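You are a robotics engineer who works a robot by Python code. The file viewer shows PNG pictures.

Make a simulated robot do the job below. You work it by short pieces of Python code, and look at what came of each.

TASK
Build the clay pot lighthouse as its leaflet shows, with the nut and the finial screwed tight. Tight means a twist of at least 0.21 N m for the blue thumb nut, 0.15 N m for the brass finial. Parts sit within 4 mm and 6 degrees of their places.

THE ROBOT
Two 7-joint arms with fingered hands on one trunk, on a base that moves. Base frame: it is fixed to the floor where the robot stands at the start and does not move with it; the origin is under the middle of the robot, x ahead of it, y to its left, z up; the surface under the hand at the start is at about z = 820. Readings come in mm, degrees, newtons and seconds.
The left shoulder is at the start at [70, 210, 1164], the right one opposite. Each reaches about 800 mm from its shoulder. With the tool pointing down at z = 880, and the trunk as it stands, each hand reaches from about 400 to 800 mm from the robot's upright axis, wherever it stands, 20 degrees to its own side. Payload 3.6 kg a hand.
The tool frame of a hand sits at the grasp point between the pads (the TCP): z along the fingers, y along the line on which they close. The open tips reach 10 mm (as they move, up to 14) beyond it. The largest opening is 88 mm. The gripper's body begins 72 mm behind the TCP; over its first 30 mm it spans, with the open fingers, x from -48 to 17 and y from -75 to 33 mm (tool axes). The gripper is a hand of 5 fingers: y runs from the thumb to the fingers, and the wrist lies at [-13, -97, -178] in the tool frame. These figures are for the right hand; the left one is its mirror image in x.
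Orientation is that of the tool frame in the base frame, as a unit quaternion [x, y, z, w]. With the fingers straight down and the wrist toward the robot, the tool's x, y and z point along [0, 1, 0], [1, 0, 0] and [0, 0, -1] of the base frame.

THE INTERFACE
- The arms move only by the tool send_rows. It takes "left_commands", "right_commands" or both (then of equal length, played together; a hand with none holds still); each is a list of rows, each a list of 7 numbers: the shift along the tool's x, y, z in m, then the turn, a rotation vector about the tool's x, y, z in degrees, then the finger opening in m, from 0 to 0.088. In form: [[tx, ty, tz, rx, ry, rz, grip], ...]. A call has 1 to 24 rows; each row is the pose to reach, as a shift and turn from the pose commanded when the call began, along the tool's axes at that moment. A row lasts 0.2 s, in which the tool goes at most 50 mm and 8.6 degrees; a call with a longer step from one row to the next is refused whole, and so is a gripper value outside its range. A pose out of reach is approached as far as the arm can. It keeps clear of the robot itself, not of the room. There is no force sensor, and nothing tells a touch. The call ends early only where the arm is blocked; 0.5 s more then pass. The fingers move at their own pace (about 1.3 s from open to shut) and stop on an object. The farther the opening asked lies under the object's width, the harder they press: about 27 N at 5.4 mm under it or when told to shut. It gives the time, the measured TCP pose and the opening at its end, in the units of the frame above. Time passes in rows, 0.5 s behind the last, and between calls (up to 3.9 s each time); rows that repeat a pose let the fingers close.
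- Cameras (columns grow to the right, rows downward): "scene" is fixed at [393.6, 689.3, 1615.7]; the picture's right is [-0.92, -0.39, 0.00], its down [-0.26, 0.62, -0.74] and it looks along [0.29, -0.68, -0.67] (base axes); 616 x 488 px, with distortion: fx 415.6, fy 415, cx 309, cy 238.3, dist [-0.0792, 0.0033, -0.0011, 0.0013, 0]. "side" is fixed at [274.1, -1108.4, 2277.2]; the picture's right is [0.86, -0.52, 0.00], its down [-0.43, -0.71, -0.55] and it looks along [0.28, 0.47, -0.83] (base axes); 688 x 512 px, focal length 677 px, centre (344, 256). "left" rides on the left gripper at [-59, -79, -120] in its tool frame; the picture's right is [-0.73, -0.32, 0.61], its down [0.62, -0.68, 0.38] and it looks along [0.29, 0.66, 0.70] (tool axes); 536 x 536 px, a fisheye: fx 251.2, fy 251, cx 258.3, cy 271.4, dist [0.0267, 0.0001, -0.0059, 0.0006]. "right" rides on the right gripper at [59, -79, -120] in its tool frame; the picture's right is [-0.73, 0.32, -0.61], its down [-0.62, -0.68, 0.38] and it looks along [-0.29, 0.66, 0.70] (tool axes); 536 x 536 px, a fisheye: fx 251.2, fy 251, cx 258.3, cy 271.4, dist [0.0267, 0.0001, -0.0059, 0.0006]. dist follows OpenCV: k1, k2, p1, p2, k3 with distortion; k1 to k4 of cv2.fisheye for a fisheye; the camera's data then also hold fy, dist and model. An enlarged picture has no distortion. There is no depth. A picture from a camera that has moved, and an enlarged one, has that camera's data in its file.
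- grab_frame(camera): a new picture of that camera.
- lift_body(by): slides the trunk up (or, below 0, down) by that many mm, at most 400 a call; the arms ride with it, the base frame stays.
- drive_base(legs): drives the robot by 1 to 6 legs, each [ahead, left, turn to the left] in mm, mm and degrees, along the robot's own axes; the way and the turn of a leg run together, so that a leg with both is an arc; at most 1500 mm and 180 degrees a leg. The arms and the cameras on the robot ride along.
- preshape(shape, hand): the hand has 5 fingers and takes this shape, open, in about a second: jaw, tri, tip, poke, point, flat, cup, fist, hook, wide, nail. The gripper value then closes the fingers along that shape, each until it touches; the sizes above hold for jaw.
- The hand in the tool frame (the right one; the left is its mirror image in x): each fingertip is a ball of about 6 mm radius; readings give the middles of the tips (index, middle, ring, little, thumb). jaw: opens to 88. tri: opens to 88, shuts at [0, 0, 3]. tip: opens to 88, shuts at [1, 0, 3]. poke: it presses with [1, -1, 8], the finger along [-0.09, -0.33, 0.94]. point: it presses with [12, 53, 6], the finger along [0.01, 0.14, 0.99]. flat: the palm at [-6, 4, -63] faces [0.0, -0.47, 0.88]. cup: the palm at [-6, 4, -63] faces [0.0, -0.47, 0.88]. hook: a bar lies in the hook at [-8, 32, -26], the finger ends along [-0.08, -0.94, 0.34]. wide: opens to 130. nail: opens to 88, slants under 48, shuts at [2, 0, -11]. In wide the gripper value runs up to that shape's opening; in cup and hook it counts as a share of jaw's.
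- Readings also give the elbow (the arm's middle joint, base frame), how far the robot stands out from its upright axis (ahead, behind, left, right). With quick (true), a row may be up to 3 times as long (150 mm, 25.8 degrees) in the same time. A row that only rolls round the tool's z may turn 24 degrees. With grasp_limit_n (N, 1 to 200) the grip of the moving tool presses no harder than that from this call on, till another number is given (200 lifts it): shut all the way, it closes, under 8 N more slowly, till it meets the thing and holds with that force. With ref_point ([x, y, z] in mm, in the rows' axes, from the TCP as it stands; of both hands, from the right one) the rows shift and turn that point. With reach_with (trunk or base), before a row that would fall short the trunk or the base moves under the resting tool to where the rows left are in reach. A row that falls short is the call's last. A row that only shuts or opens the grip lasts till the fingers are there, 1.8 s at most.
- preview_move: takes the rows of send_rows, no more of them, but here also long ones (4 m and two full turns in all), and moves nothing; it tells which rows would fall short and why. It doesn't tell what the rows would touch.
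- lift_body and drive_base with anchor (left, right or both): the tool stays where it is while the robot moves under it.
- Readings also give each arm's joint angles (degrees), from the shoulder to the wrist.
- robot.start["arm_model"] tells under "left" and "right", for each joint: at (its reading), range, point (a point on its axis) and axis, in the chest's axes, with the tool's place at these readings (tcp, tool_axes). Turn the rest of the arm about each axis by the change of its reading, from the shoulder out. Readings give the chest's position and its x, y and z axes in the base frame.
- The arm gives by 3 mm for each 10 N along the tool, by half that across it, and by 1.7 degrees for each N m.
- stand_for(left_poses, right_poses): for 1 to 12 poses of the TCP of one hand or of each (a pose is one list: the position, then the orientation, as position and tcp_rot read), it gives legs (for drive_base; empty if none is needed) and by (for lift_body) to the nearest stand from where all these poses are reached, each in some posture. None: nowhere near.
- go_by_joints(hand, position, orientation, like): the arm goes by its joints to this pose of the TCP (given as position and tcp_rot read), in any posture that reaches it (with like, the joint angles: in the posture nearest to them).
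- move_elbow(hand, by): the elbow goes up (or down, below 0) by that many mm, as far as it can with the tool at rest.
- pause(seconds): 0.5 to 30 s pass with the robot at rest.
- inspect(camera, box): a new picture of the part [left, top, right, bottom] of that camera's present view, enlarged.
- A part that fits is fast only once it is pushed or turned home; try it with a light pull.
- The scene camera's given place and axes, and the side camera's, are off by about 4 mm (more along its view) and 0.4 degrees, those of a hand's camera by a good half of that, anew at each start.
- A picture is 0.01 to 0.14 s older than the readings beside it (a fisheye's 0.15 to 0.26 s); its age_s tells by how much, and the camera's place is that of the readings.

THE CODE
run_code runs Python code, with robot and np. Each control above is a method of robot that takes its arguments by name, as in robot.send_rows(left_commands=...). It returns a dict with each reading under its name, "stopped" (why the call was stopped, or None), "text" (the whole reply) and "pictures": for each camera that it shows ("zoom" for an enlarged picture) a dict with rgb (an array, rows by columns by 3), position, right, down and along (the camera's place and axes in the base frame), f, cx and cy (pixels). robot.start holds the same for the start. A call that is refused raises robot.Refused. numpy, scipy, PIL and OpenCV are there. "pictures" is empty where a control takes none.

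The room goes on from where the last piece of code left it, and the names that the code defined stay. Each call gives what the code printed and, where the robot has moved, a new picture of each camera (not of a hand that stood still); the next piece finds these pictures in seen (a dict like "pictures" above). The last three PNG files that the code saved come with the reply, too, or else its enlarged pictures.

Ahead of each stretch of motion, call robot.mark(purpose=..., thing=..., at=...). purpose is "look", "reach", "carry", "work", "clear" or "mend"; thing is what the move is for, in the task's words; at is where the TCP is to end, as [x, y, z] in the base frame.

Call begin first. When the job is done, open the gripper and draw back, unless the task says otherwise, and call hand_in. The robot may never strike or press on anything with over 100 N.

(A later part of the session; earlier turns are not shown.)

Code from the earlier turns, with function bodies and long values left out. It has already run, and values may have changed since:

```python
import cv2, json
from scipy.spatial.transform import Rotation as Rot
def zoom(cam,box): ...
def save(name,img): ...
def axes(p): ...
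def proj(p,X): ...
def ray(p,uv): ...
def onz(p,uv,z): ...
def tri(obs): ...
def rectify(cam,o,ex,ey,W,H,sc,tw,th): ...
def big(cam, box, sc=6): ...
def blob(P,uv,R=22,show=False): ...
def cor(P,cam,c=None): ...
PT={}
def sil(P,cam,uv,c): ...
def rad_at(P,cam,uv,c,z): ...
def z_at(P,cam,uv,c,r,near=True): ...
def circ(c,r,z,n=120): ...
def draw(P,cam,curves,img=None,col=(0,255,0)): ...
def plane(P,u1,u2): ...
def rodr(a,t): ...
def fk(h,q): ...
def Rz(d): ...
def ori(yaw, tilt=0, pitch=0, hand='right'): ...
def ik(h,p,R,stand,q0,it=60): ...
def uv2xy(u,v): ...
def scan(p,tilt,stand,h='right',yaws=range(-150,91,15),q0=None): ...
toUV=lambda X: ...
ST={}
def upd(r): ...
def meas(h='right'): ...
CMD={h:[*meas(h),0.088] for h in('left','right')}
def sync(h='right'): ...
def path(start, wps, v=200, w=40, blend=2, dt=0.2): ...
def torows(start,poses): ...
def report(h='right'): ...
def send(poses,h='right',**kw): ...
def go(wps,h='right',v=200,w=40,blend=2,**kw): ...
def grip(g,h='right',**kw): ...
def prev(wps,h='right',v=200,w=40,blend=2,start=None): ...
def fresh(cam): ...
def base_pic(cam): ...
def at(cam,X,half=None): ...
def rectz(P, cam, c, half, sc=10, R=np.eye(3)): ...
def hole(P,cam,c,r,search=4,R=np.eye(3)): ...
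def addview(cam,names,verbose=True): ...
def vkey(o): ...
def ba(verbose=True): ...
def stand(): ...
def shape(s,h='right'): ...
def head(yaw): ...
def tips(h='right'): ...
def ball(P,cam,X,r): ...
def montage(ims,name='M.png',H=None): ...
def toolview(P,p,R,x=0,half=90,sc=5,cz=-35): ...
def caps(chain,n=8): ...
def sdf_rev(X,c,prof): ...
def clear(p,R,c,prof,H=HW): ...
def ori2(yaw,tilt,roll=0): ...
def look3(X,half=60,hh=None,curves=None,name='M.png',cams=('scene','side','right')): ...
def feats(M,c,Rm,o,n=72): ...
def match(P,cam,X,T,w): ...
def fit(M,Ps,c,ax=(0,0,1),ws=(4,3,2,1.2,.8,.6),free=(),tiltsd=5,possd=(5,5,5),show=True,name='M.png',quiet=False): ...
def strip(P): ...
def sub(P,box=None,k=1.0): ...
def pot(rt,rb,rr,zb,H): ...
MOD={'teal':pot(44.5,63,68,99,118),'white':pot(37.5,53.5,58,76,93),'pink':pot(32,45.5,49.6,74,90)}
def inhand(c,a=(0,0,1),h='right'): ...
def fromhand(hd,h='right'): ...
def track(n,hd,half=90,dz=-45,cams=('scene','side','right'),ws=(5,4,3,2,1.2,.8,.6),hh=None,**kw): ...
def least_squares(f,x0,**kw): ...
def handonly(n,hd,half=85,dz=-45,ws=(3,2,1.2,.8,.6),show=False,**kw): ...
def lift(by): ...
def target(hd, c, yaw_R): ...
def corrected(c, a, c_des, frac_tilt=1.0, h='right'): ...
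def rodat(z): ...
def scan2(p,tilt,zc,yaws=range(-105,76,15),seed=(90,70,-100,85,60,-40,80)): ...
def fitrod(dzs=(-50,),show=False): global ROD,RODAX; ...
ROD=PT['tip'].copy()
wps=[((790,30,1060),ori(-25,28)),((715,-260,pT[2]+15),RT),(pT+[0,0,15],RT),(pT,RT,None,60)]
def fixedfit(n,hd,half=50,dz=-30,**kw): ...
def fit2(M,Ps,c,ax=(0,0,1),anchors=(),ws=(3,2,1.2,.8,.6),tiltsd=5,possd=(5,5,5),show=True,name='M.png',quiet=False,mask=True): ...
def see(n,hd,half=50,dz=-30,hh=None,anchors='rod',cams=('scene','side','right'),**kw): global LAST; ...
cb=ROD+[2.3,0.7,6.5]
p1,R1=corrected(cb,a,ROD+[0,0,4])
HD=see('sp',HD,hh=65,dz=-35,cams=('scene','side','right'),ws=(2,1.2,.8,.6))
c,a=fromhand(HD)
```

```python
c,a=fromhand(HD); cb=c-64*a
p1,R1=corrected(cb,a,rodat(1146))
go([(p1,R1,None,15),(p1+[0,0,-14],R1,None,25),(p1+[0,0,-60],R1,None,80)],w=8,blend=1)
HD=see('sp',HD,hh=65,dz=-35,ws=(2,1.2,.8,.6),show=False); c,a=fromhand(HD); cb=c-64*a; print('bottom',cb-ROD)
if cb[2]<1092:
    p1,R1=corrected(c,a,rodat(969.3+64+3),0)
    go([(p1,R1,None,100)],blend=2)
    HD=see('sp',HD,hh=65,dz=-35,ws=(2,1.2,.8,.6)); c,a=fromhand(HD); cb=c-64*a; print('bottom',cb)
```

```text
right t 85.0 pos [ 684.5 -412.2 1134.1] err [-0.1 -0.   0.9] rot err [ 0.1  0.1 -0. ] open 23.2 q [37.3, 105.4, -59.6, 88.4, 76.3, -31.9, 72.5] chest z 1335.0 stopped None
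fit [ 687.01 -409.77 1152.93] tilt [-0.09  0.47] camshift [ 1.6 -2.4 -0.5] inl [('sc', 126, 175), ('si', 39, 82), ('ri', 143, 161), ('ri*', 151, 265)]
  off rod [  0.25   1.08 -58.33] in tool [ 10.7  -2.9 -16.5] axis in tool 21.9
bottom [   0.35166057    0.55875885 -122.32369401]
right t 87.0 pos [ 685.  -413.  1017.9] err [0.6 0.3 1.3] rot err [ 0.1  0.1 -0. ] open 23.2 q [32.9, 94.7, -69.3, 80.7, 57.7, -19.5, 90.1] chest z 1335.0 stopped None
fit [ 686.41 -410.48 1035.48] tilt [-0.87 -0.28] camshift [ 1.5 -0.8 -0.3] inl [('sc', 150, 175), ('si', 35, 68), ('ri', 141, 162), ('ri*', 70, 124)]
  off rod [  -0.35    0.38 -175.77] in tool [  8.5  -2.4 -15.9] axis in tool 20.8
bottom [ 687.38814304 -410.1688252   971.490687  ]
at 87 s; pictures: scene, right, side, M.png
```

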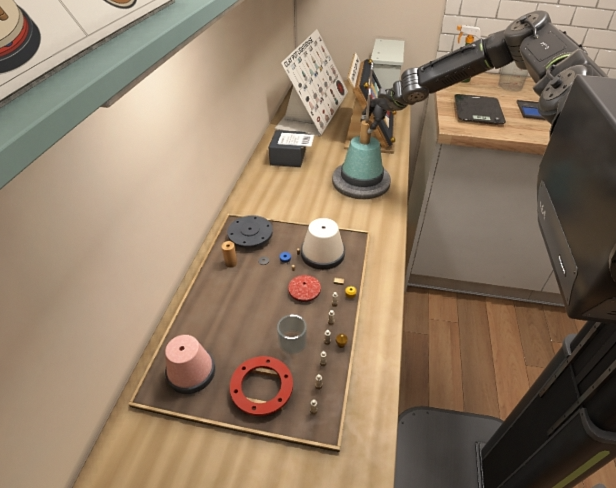

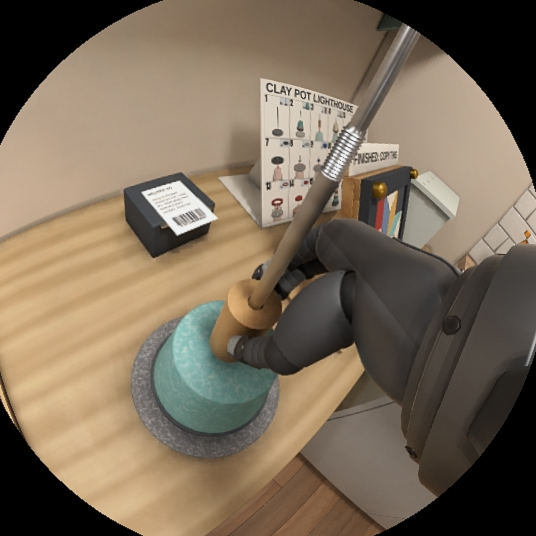

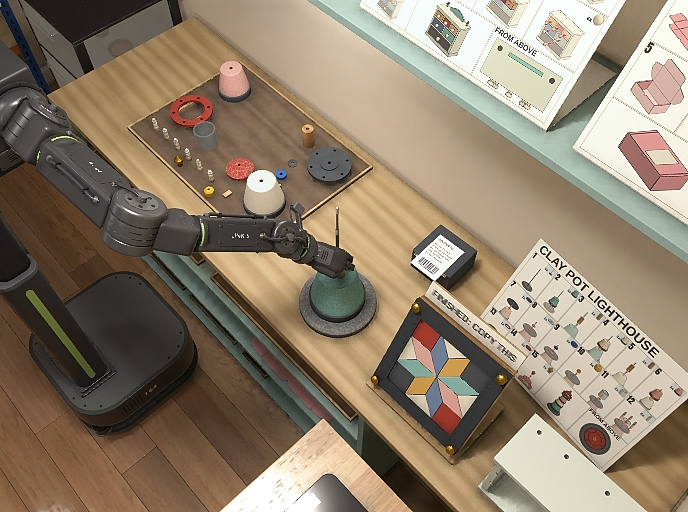

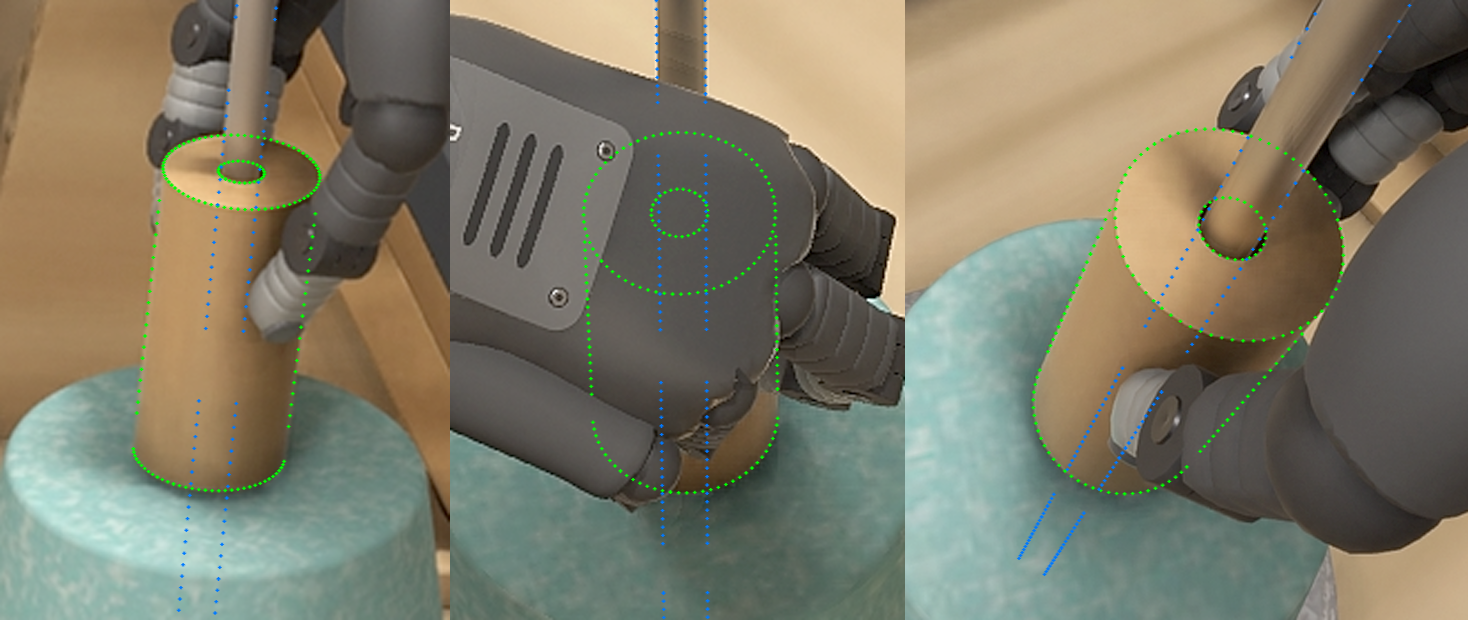

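```python
TH=at('right',rodat(1130),16); save('N.png',TH['rgb'])
p0=CMD['right'][0]; go([(p0+[0,0,-2.5],None,None,15)],blend=1)
robot.mark(purpose='clear',thing='a wooden spacer',at=(p0+[0,0,30]-head(-50)*55).tolist())
grip(60,grasp_limit_n=200)
YAW=-15; Rg=ori2(YAW,28,2); pg=PT['white']+[0,0,-17]+head(YAW)*6
robot.mark(purpose='reach',thing='the white clay pot',at=pg.tolist())
Rc=CMD['right'][1]; p0=CMD['right'][0]
wps=[(p0+[0,0,25]-head(-50)*50,Rc,None,120),((602,-415,1050),Rc),((598,-310,1045),Rc),(pg+[-8,-20,75],Rg,88)]
prev(wps); go(wps,v=230)
shape('wide')
fitrod((-50,-130)); print(ST['right_elbow'])
```

```text
right t 87.7 pos [ 684.3 -412.2 1014. ] err [-0.1  1.1 -0.1] rot err [-0.01  0.06 -0.02] open 23.2 q [32.8, 94.4, -69.4, 80.4, 57.3, -19.3, 90.6] chest z 1335.1 stopped None
right t 89.5 pos [ 682.7 -413.5 1013.2] err [-1.7 -0.2 -0.9] rot err [ 0.1  0.1 -0. ] open 59.7 q [32.8, 94.4, -69.4, 80.3, 57.2, -19.3, 90.6] chest z 1335.0 stopped None
16 rows; every row is in reach
right fingertips at the last pose, as now bent (base frame): [[706.0, -61.0, 984.0], [703.0, -73.0, 977.0], [652.0, -96.0, 1014.0], [648.0, -106.0, 1015.0], [634.0, -48.0, 979.0]]
right t 93.6 pos [668.3 -58.  981.8] err [-0.6  0.8 -0.8] rot err [ 0.27  0.09 -0.04] open 81.9 q [52.1, 78.2, -88.5, 114.5, 11.9, -34.3, 118.1] chest z 1334.5 stopped None
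wide 128.2 [[5.4, 69.2, -12.5], [-8.7, 70.1, -10.1], [-23.4, 68.0, -11.3], [-40.2, 59.1, -23.6], [-0.1, -70.4, -13.0]]
fit [ 686.8  -410.79 1211.43] axis tilt [-0.01  0.  ] inl [('scene', 119, 178), ('scene', 130, 191), ('side', 198, 215), ('side', 193, 239)]
[382.1, -312.6, 1277.0]
at 95 s; pictures: scene, right, side, N.png
```

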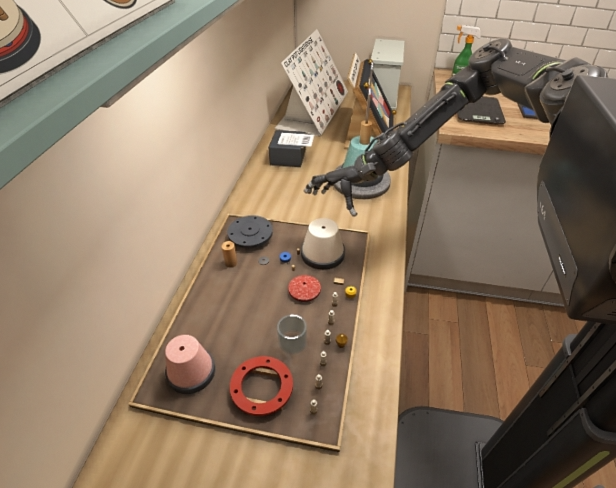

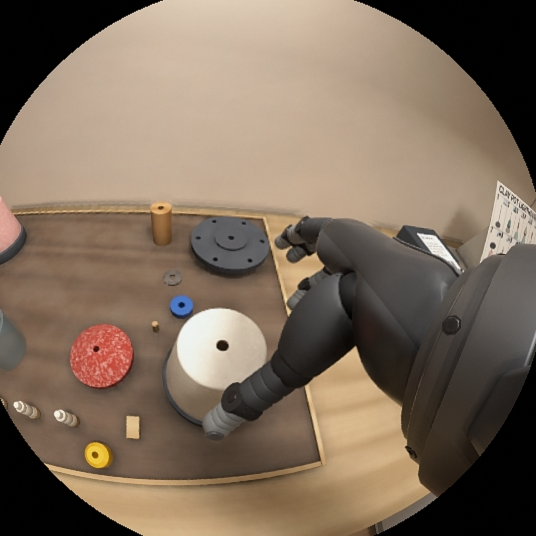

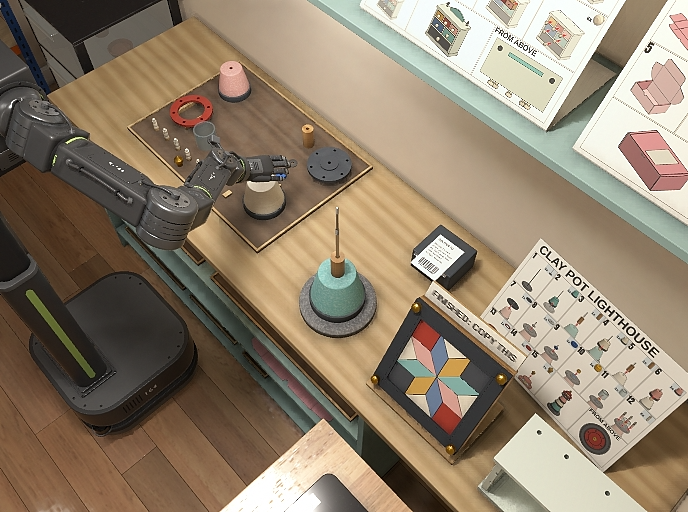

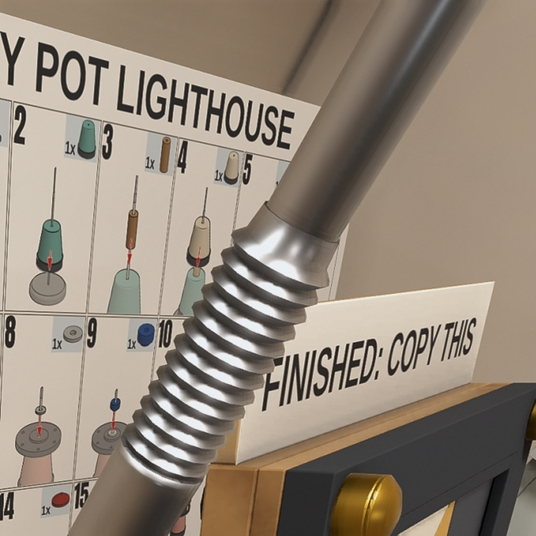

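```python
addview('right',['white','sp1','nut','roof','lamp','deck'])
go([(pg+[0,0,25],Rg,108,110),(pg,Rg,108,60)])
send([(pg,Rg,0.)]*5); print(ST['right_fingertips'])
HD=see('white',inhand(PT['white']),half=75,dz=-40,anchors=(),show=False)
robot.mark(purpose='carry',thing='the white clay pot',at=[687,-411,1021])
go([(pg+[0,0,5],Rg,None,10),(pg+[0,0,25],Rg,None,30)])
HD=see('white',HD,half=75,dz=-40,anchors=()); print(ST['right_fingertips'])
```

```text
right white [ 0.6 -0.9] 5.2 0.01 True
right sp1 [ 0.7 -0.2] 4.76 0.02 True
right nut [ 0.5 -0.6] 4.36 0.02 True
right roof [ 0.2 -0.6] 3.77 0.01 True
right lamp [-0.  -0.8] 3.57 0.02 True
right deck [ 0.9 -0.5] 4.75 0.02 True
right t 96.4 pos [676.5 -38.7 905.8] err [-0.4  0.1 -1.8] rot err [ 0.27  0.09 -0.04] open 107.0 q [45.2, 67.0, -89.5, 101.8, -2.1, -32.3, 129.5] chest z 1335.8 stopped None
right t 98.4 pos [676.4 -39.6 908.5] err [-0.5 -0.8  0.9] rot err [ 0.06 -0.1   0.16] open 75.7 q [45.3, 67.1, -89.5, 101.9, -2.1, -32.3, 129.3] chest z 1335.2 stopped None
[[4.5, 40.2, 3.5], [-10.1, 43.7, 3.9], [-22.6, 42.9, 0.2], [-34.7, 37.6, -10.0], [-0.7, -44.1, 2.8]]
fit [675.34 -44.57 924.47] tilt [ 0.19 -0.12] camshift [ 0.2  0.3 -0.8] inl [('sc', 137, 170), ('si', 89, 159), ('ri', 119, 145)]
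  off rod [ -11.46  366.22 -286.95] in tool [  3.1   0.7 -17.3] axis in tool 28.0
right t 100.4 pos [678.5 -38.5 930.6] err [ 1.6  0.3 -2. ] rot err [ 0.18  0.02 -0.06] open 76.3 q [47.9, 69.8, -89.5, 106.1, 2.8, -33.9, 125.5] chest z 1335.6 stopped None
fit [676.28 -45.27 947.44] tilt [ 0.09 -0.63] camshift [0.1 0.3 0.5] inl [('sc', 130, 171), ('si', 78, 159), ('ri', 114, 146)]
  off rod [ -10.52  365.51 -263.98] in tool [  1.2   0.1 -17.9] axis in tool 27.6
[[4.6, 40.7, 3.7], [-10.1, 43.7, 3.9], [-23.7, 42.8, -0.1], [-34.7, 37.6, -10.0], [-0.7, -44.1, 2.8]]
at 100 s; pictures: scene, right, side, M.png
```

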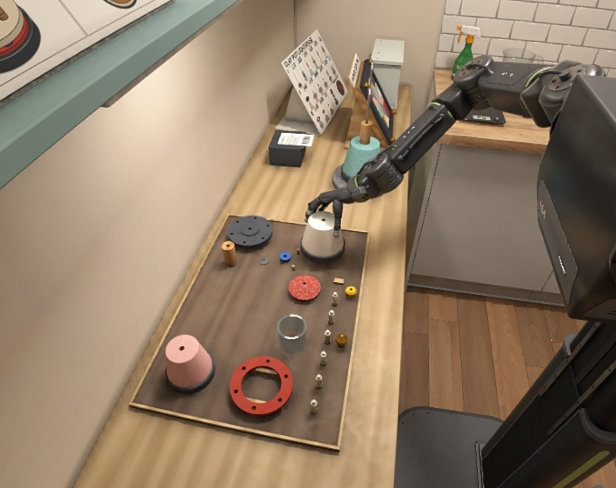

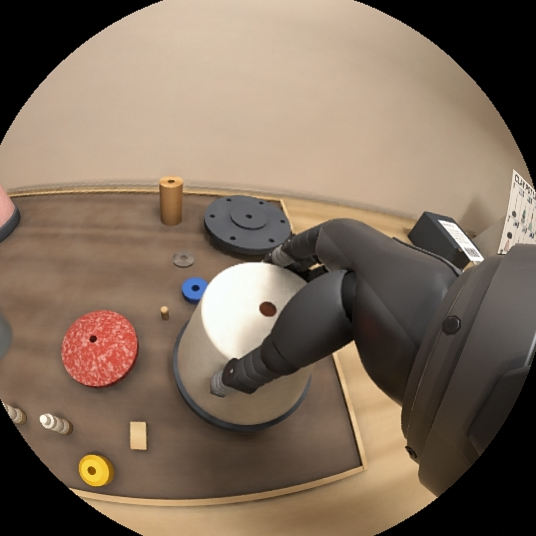

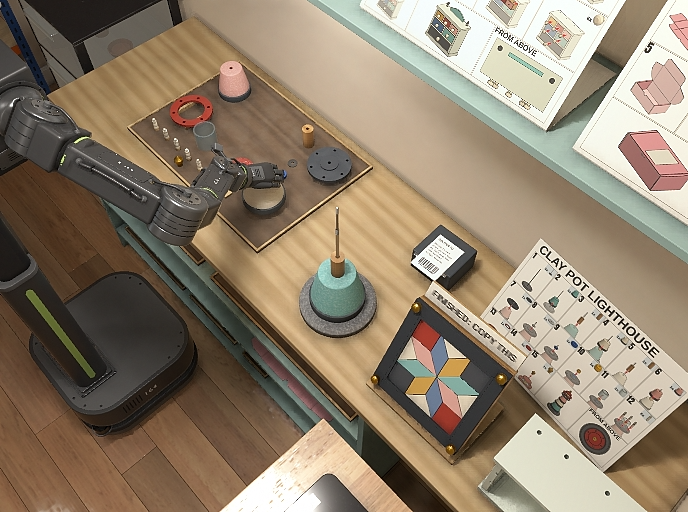

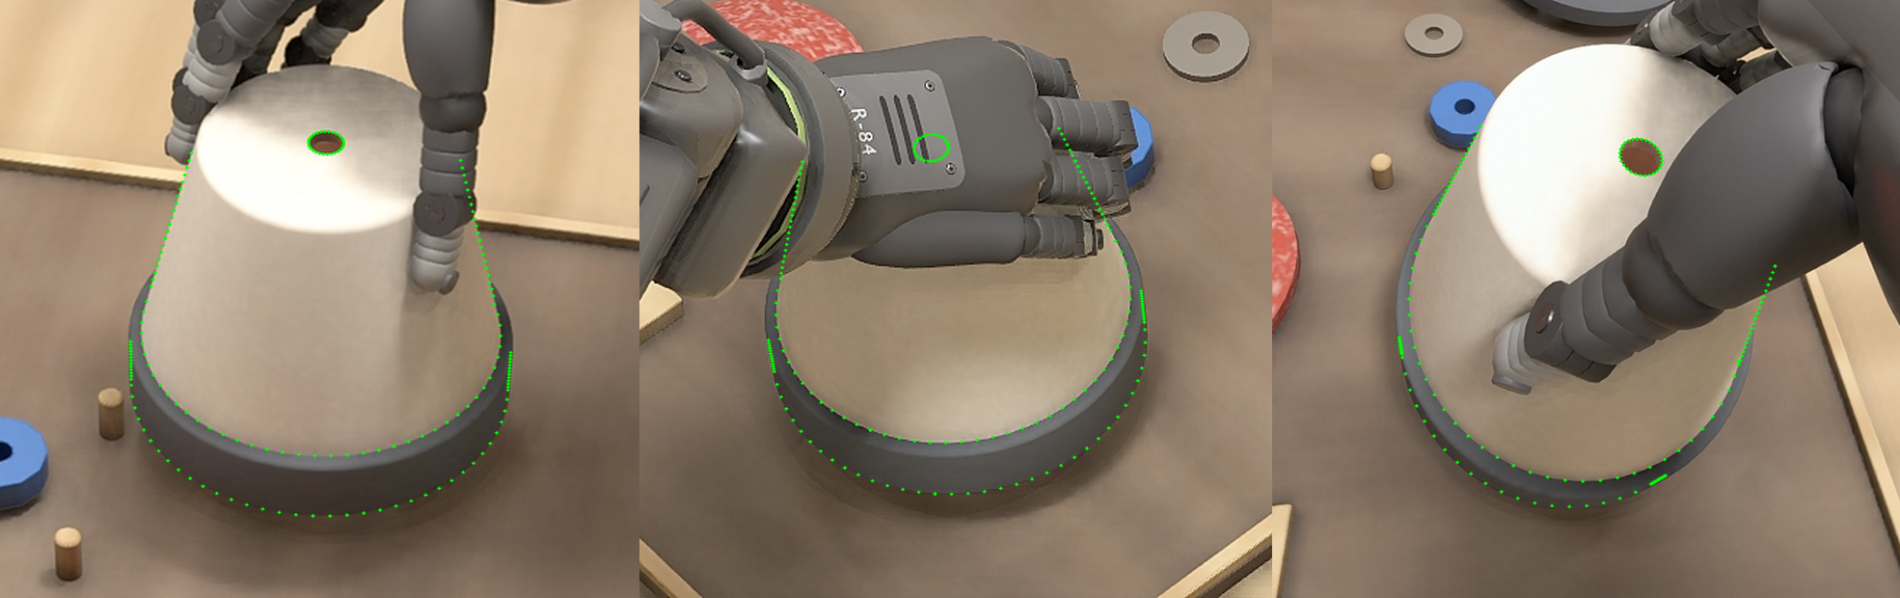

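```python
pT,RT=target(HD,ROD+[0,0,15],ori2(-50,28,2)); print(pT)
wps=[((680,-70,1100),ori2(-22,28,2)),((686,-275,1306),RT),((pT[0],pT[1],1306),RT),(pT,RT,None,120)]
prev(wps); go(wps,v=225,blend=3)
HD=see('white',HD,half=75,dz=-40,hh=100)
```

```text
[ 692.417874   -406.67511689 1209.51117836]
21 rows; every row is in reach
right fingertips at the last pose, as now bent (base frame): [[724.0, -434.0, 1210.0], [715.0, -445.0, 1204.0], [704.0, -453.0, 1200.0], [689.0, -458.0, 1204.0], [665.0, -372.0, 1205.0]]
right t 105.6 pos [ 692.8 -406.2 1208.9] err [ 0.4  0.5 -0.6] rot err [-0.26 -0.06 -0.01] open 82.3 q [79.0, 104.7, -78.2, 90.1, 74.8, -47.1, 64.0] chest z 1336.6 stopped None
fit [ 688.43 -412.13 1224.79] tilt [0.23 0.19] camshift [ 0.3 -2.  -0. ] inl [('sc', 110, 168), ('si', 81, 135), ('ri', 100, 150), ('ri*', 46, 229)]
  off rod [ 1.63 -1.34 13.36] in tool [  1.9   0.7 -16.9] axis in tool 27.8
at 106 s; pictures: scene, right, side, M.png
```

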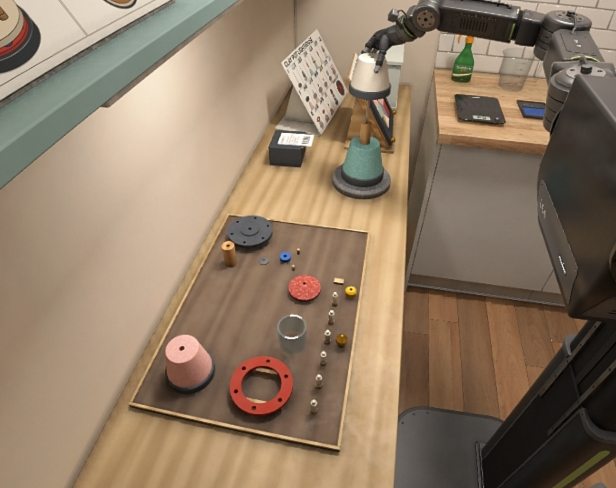

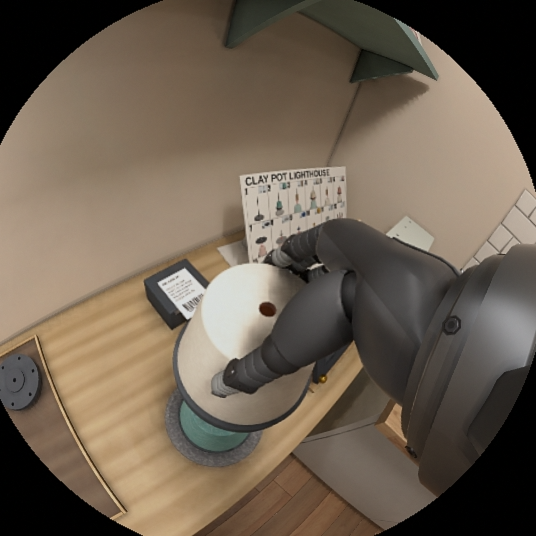

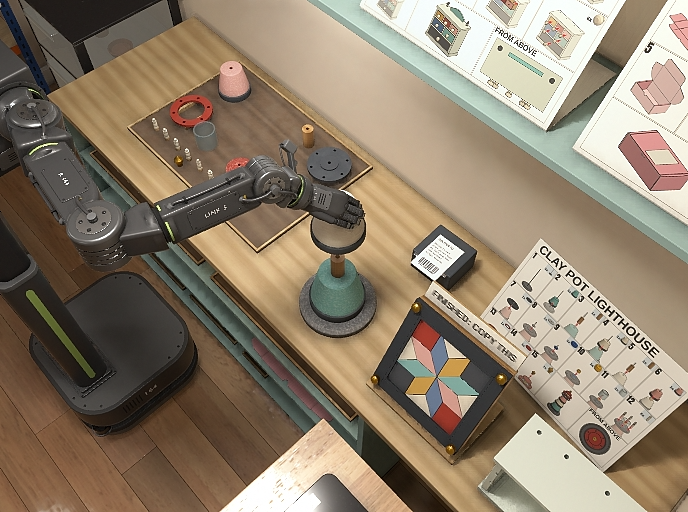

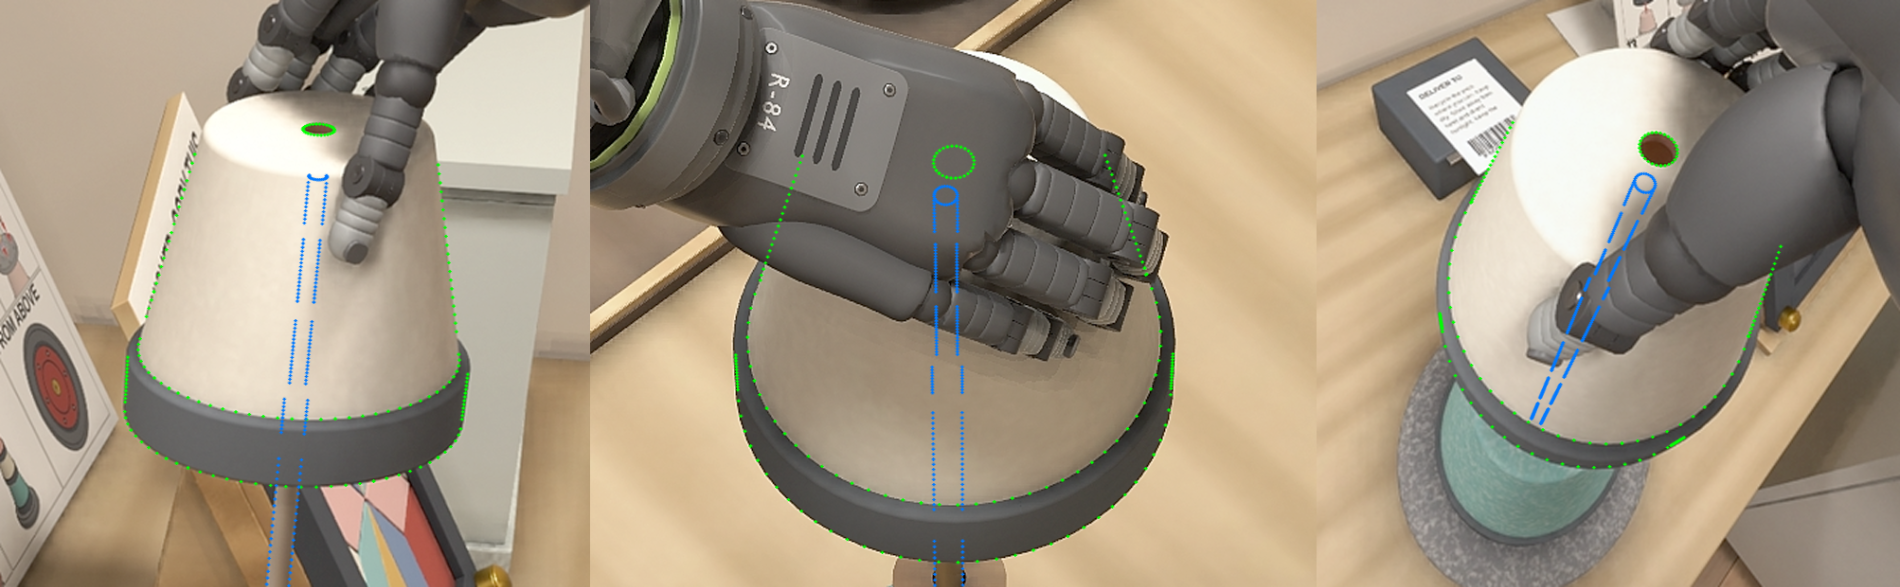

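```python
c,a=fromhand(HD); p1,R1=corrected(c,a,rodat(1222),0)
go([(p1,R1,None,15),(p1+[0,0,-16],R1,None,40),(p1+[0,0,-72],R1,None,90)],blend=1)
HD=see('white',HD,half=75,dz=-40,hh=100,show=False); c,a=fromhand(HD)
if c[2]<1154 and np.linalg.norm((c-ROD)[:2])<2.5:
    p1,R1=corrected(c,a,rodat(1148),0)
    go([(p1,R1,None,15),(p1+[0,0,-18],R1,None,40),(p1+[0,0,-105],R1,None,100)],blend=1)
    HD=see('white',HD,half=75,dz=-40,hh=100)
```

```text
right t 107.6 pos [ 689.8 -405.9 1135.6] err [-1.  -0.6  0.9] rot err [-0.19  0.09  0.03] open 82.9 q [75.1, 104.0, -88.0, 90.2, 69.9, -34.4, 71.5] chest z 1331.4 stopped None
fit [ 686.36 -411.03 1150.35] tilt [ 0.34 -0.19] camshift [-0.9 -1.1 -1.1] inl [('sc', 123, 170), ('si', 79, 133), ('ri', 101, 150), ('ri*', 122, 253)]
  off rod [ -0.44  -0.24 -61.08] in tool [  3.2   2.1 -16.1] axis in tool 27.5
right t 110.1 pos [ 691.2 -405.6 1030.6] err [-0.  -0.5  3.2] rot err [-0.26 -0.2   0.23] open 75.3 q [69.2, 96.4, -101.7, 82.9, 52.4, -17.1, 93.9] chest z 1333.2 stopped None
fit [ 685.73 -410.74 1040.63] tilt [ 0.36 -0.78] camshift [ 0.3 -1.1 -0.9] inl [('sc', 115, 170), ('si', 81, 137), ('ri', 87, 150), ('ri*', 74, 153)]
  off rod [-1.070e+00  5.000e-02 -1.708e+02] in tool [ -1.2  -0.2 -13. ] axis in tool 27.3
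at 110 s; pictures: scene, right, side, M.png
```

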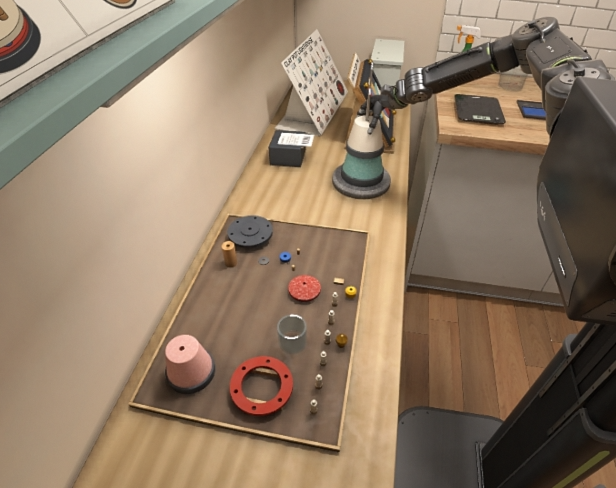

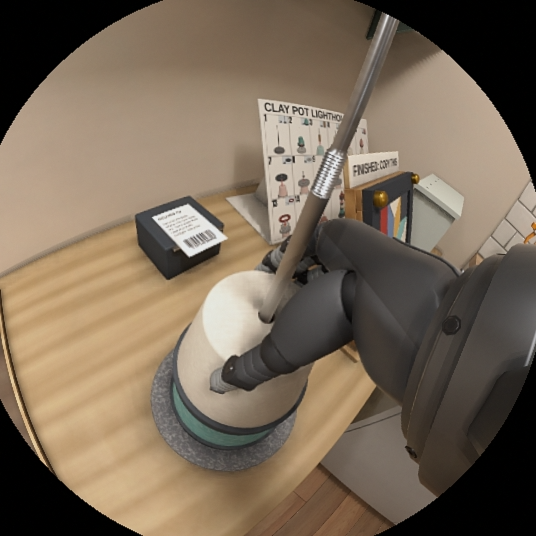

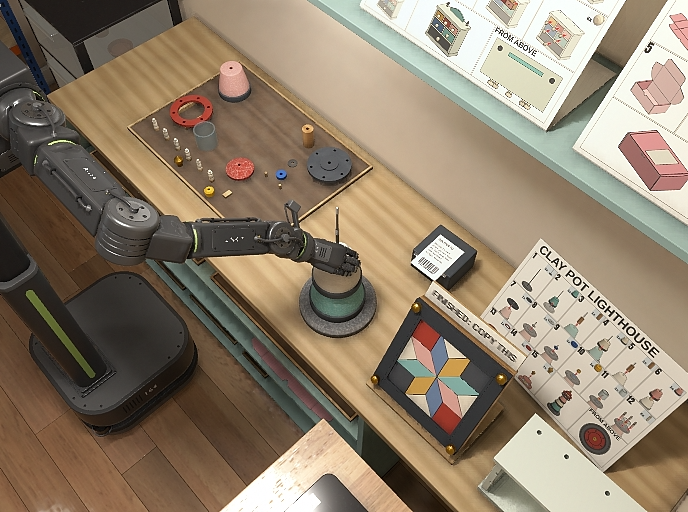

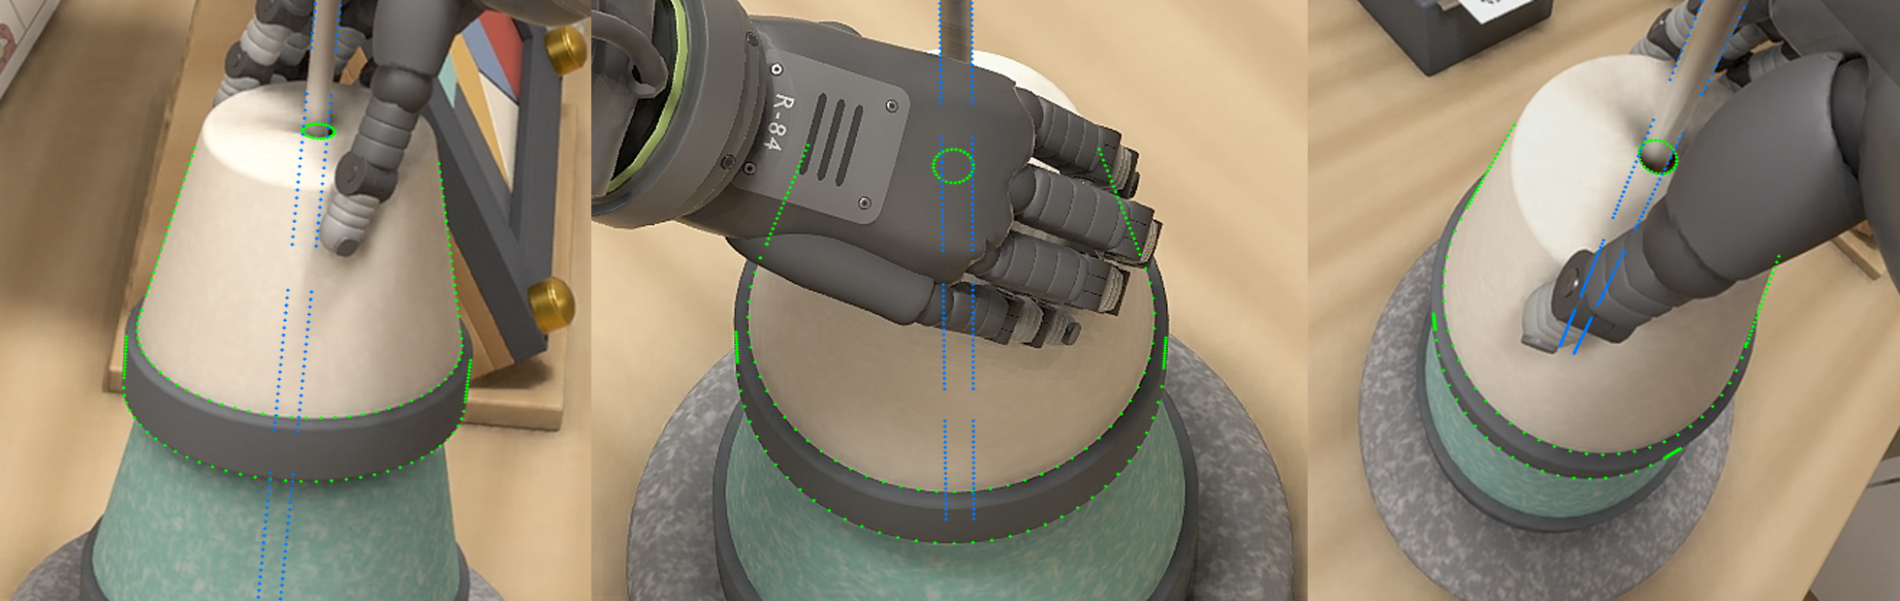

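```python
p0=CMD['right'][0]; go([(p0+[0,0,-2.5],None,None,15)],blend=1)
robot.mark(purpose='clear',thing='the white clay pot',at=(p0+[0,0,40]-head(-50)*55).tolist())
grip(102)
c_,a_,_=fit2(MOD['white'],[at(c,rodat(1000),75) for c in('scene','side')],rodat(1039.5),show=False); ZW=c_[2]
YAW=-25; Rg=ori(YAW,28); pg=PT['sp1']+[0,0,-15]-head(YAW)*0.5
Rc=CMD['right'][1]; p0=CMD['right'][0]
wps=[(p0+[0,0,40]-head(-50)*50,Rc,None,120),((600,-415,1080),Rc),((598,-310,1075),Rc),(pg+[-10,-15,60],Rg,88)]
prev(wps+[(pg,Rg)])
for y in (-35,-25,-15): print(ik('right',pg,ori(y,28),stand(),ST['right_joint angles'])[:3])
```

```text
right t 110.8 pos [ 691.2 -405.3 1030.2] err [-0.  -0.2  5.3] rot err [-0.33 -0.34  0.2 ] open 75.2 q [69.2, 96.2, -101.8, 82.8, 51.7, -17.0, 94.6] chest z 1333.2 stopped None
right t 113.0 pos [ 691.4 -404.5 1025.3] err [0.2 0.6 0.4] rot err [-0.05  0.02  0.05] open 101.4 q [68.9, 95.9, -102.3, 82.4, 52.1, -16.5, 94.8] chest z 1333.1 stopped None
fit [ 685.59 -410.48 1040.57] tilt [0.   0.12] camshift [0. 0. 0.] inl [('sc', 119, 170), ('si', 71, 133)]
23 rows; every row is in reach
right fingertips at the last pose, as now bent (base frame): [[936.0, 59.0, 883.0], [932.0, 48.0, 875.0], [926.0, 35.0, 871.0], [915.0, 19.0, 880.0], [831.0, 103.0, 880.0]]
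(array([ 58.00773386,  12.44332677, -83.33251573,  23.03416124,
        31.459023  , -27.30766627, 104.60815338]), np.float64(4.166491490108665e-11), np.float64(21.034161239879037))
(array([ 58.98416087,  13.18209732, -87.91668677,  19.77603892,
        52.3685393 , -18.30681025,  81.51584062]), np.float64(1.5462995532628738e-05), np.float64(17.776038924195927))
(array([ 58.8282872 ,  11.05826792, -82.78123313,  11.12815208,
        93.48048293, -15.38094275,  28.37141643]), np.float64(4.532517121247851), np.float64(9.128152080909398))
at 113 s; pictures: scene, right, side, 359_zoom.png, 360_zoom.png
```

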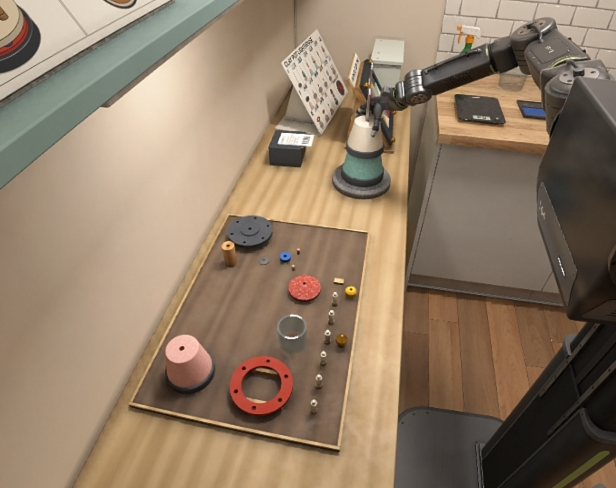

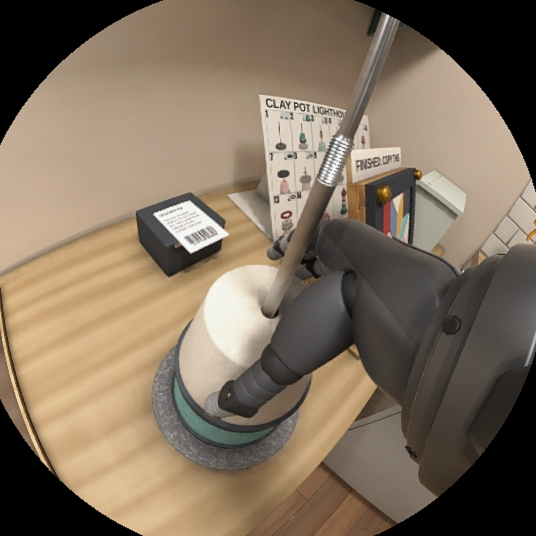

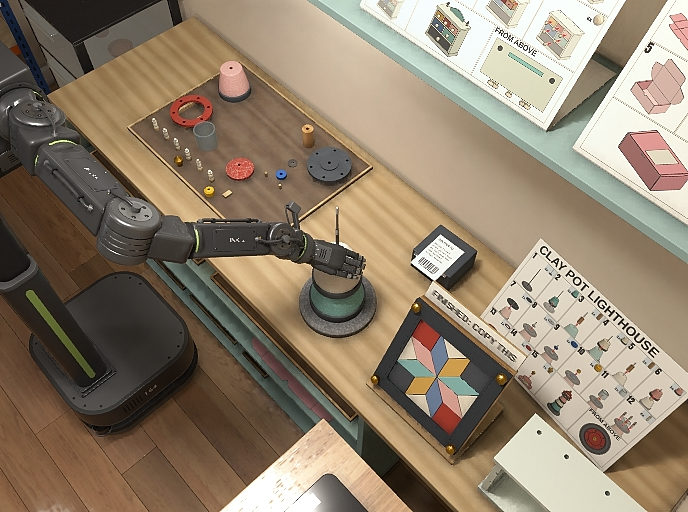

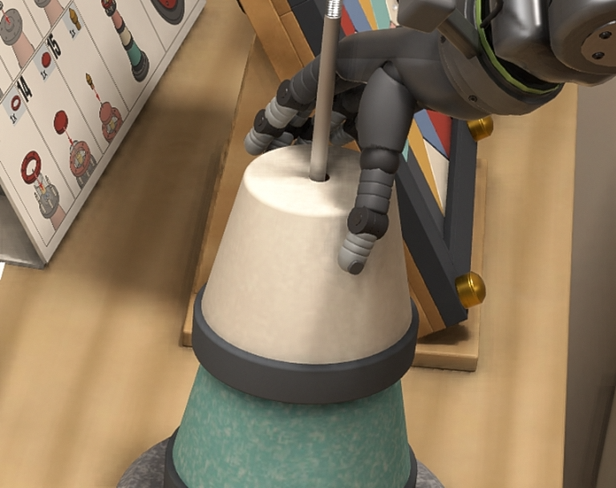

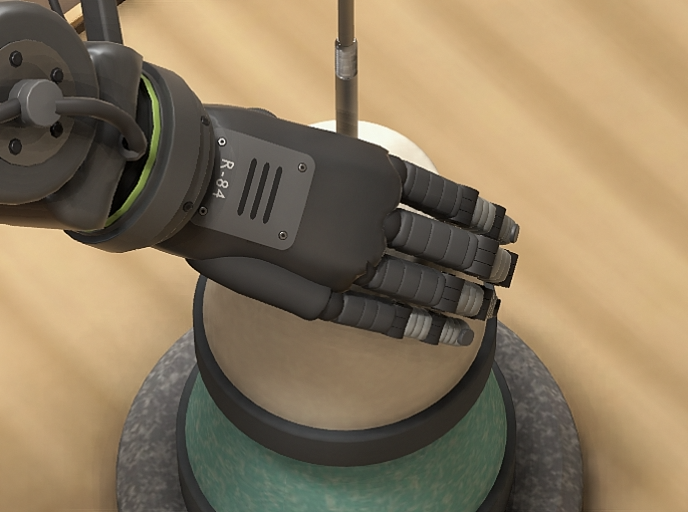

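```python
YAW=-30; Rg=ori(YAW,30); pg=PT['sp1']+[0,0,-15]-head(YAW)*0.5
robot.mark(purpose='reach',thing='the second wooden spacer',at=pg.tolist())
wps=[(p0+[0,0,40]-head(-50)*50,Rc,None,120),((600,-415,1080),Rc),((598,-310,1075),Rc),(pg+[-10,-15,60],Rg,88)]
go(wps,v=235); print(ST['right_elbow'])
shape('tri')
addview('right',['sp1','nut','roof','d3'])
go([(pg+[0,0,22],Rg,56,110),(pg,Rg,56,60)])
grip(0,grasp_limit_n=12)
robot.mark(purpose='carry',thing='the second wooden spacer',at=[687,-411,1090])
go([(pg+[0,0,60],Rg,None,90)])
HD=see('sp',(np.array([8.5,0,-13.]),Rg.T@[0,0,1.]),half=45,anchors=())
```

```text
right t 118.0 pos [872.1  65.  939.2] err [-0.4  0.1  0.5] rot err [-0.15 -0.05 -0.06] open 88.0 q [75.1, 29.0, -116.3, 55.9, 36.5, -29.2, 129.1] chest z 1335.4 stopped None
[536.0, -103.0, 1249.2]
tri 86.3 [[7.4, 50.0, 2.2], [-6.5, 49.5, 2.5], [-20.6, -6.2, -43.8], [-30.6, -8.0, -47.8], [0.3, -50.4, 1.4]]
right sp1 [0.5 0.3] 4.75 0.01 True
right nut [0.6 0.8] 4.35 0.01 True
right d3 [1.  3.8] 3.82 0.37 False
right t 120.7 pos [884.1  81.  878.4] err [ 1.6  1.1 -0.3] rot err [-0.15 -0.05 -0.06] open 52.5 q [65.0, 14.1, -118.6, 26.1, 51.3, -16.9, 117.0] chest z 1334.9 stopped None
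right t 122.5 pos [883.7  81.2 878.5] err [ 1.2  1.3 -0.2] rot err [-0.15 -0.05 -0.06] open 25.0 q [65.0, 14.2, -118.6, 26.4, 50.6, -17.1, 117.7] chest z 1334.9 stopped None
right t 124.2 pos [882.9  79.3 936.9] err [ 0.4 -0.6 -1.8] rot err [-0.1  -0.15 -0.07] open 23.5 q [75.6, 24.5, -119.2, 49.8, 41.6, -27.2, 127.4] chest z 1335.7 stopped None
fit [882.4   78.59 953.43] tilt [-0.92 -4.13] camshift [ 0.7  0.7 -1.4] inl [('sc', 141, 174), ('si', 54, 102), ('ri', 139, 146)]
  off rod [ 195.6   489.37 -258.  ] in tool [  7.4  -0.2 -16.4] axis in tool 25.9
at 124 s; pictures: scene, right, side, M.png
```

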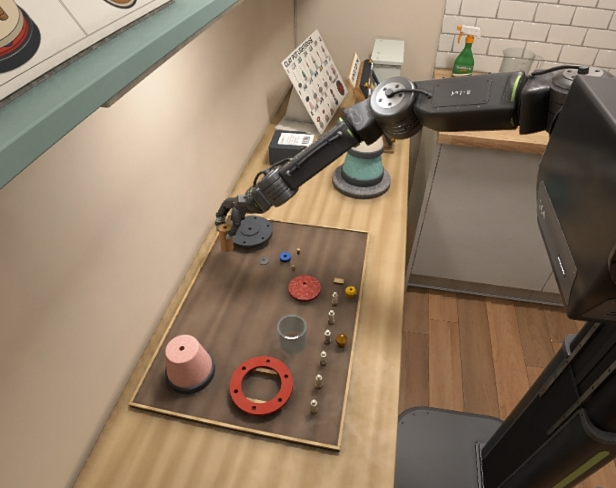

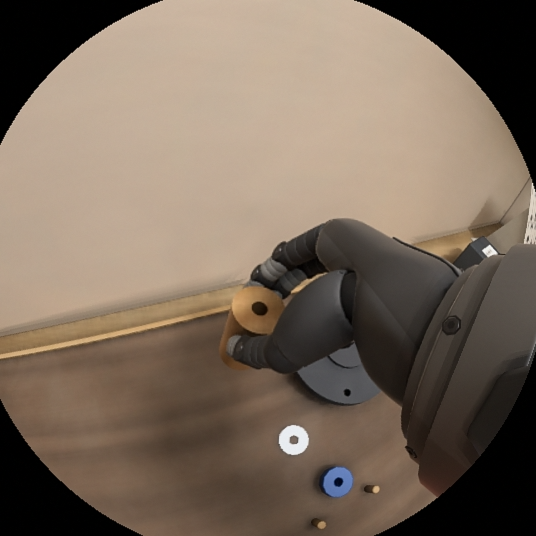

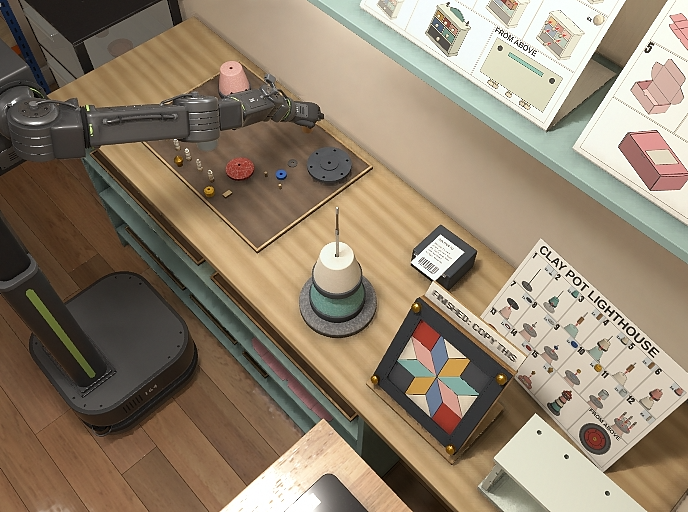

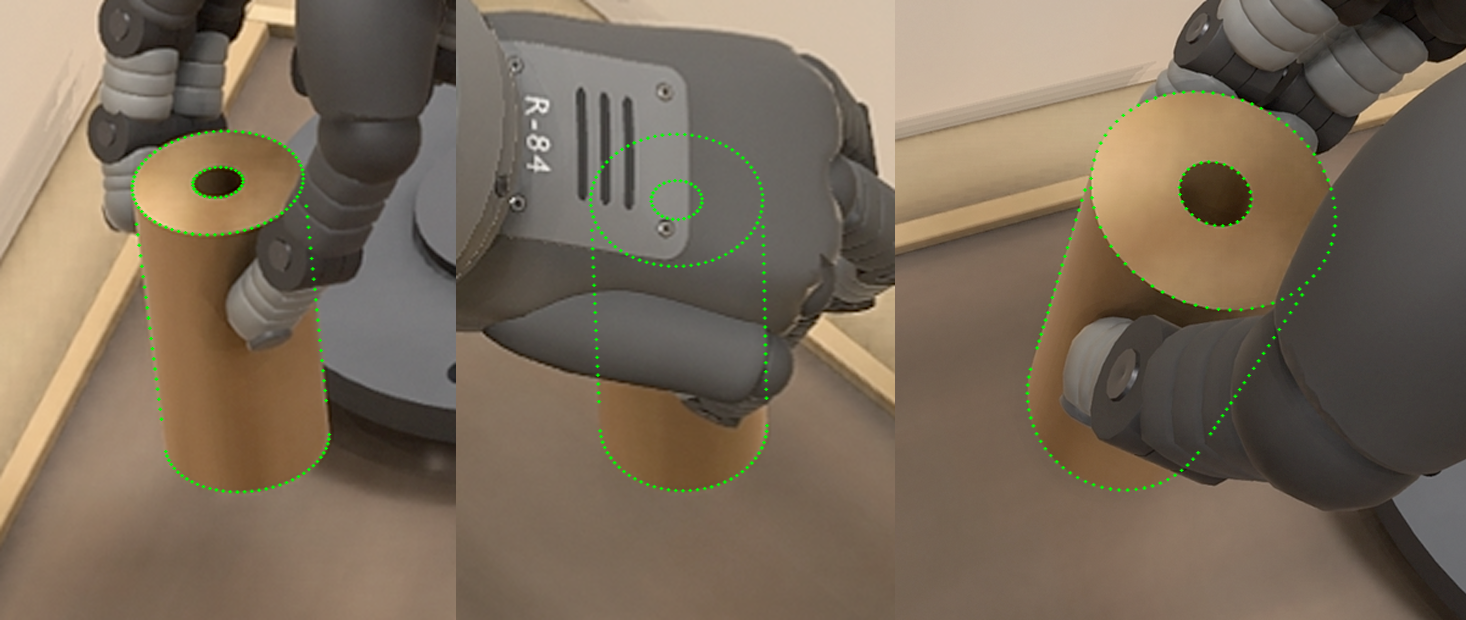

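```python
pT,RT=target(HD,ROD+[0,0,64+7],ori(-50,28)); print(pT)
wps=[((840,10,1050),ori(-32,28)),((715,-260,pT[2]+15),RT),(pT+[0,0,15],RT),(pT,RT,None,60)]
go(wps,v=235,blend=3)
HD=see('sp',HD,cams=('scene','side'),show=False)
HD=see('sp',HD,hh=65,dz=-45,ws=(1.5,1,.6)); c,a=fromhand(HD); print('bottom',c-64*a-ROD)
```

```text
[ 686.85356435 -411.31865377 1265.88452186]
right t 129.0 pos [ 686.5 -411.3 1265.8] err [-0.4  0.  -0.1] rot err [-0.03  0.02 -0.04] open 22.6 q [128.7, 102.2, -103.2, 87.3, 67.4, -70.6, 54.6] chest z 1330.8 stopped None
fit [ 684.02 -412.99 1280.45] tilt [-1.91 -1.22] camshift [0. 0. 0.] inl [('sc', 150, 176), ('si', 55, 87)]
  off rod [-2.78 -2.2  69.02] in tool [  3.7   0.1 -14.5] axis in tool 23.7
fit [ 683.96 -412.89 1280.54] tilt [-1.94 -1.12] camshift [ 0.8 -1.9  0.4] inl [('sc', 155, 176), ('si', 51, 87), ('ri', 136, 147), ('ri*', 116, 186)]
  off rod [-2.85 -2.11 69.11] in tool [  4.1  -2.  -14. ] axis in tool 23.7
bottom [-0.67742163 -0.85670337  5.15815184]
at 129 s; pictures: scene, right, side, M.png
```

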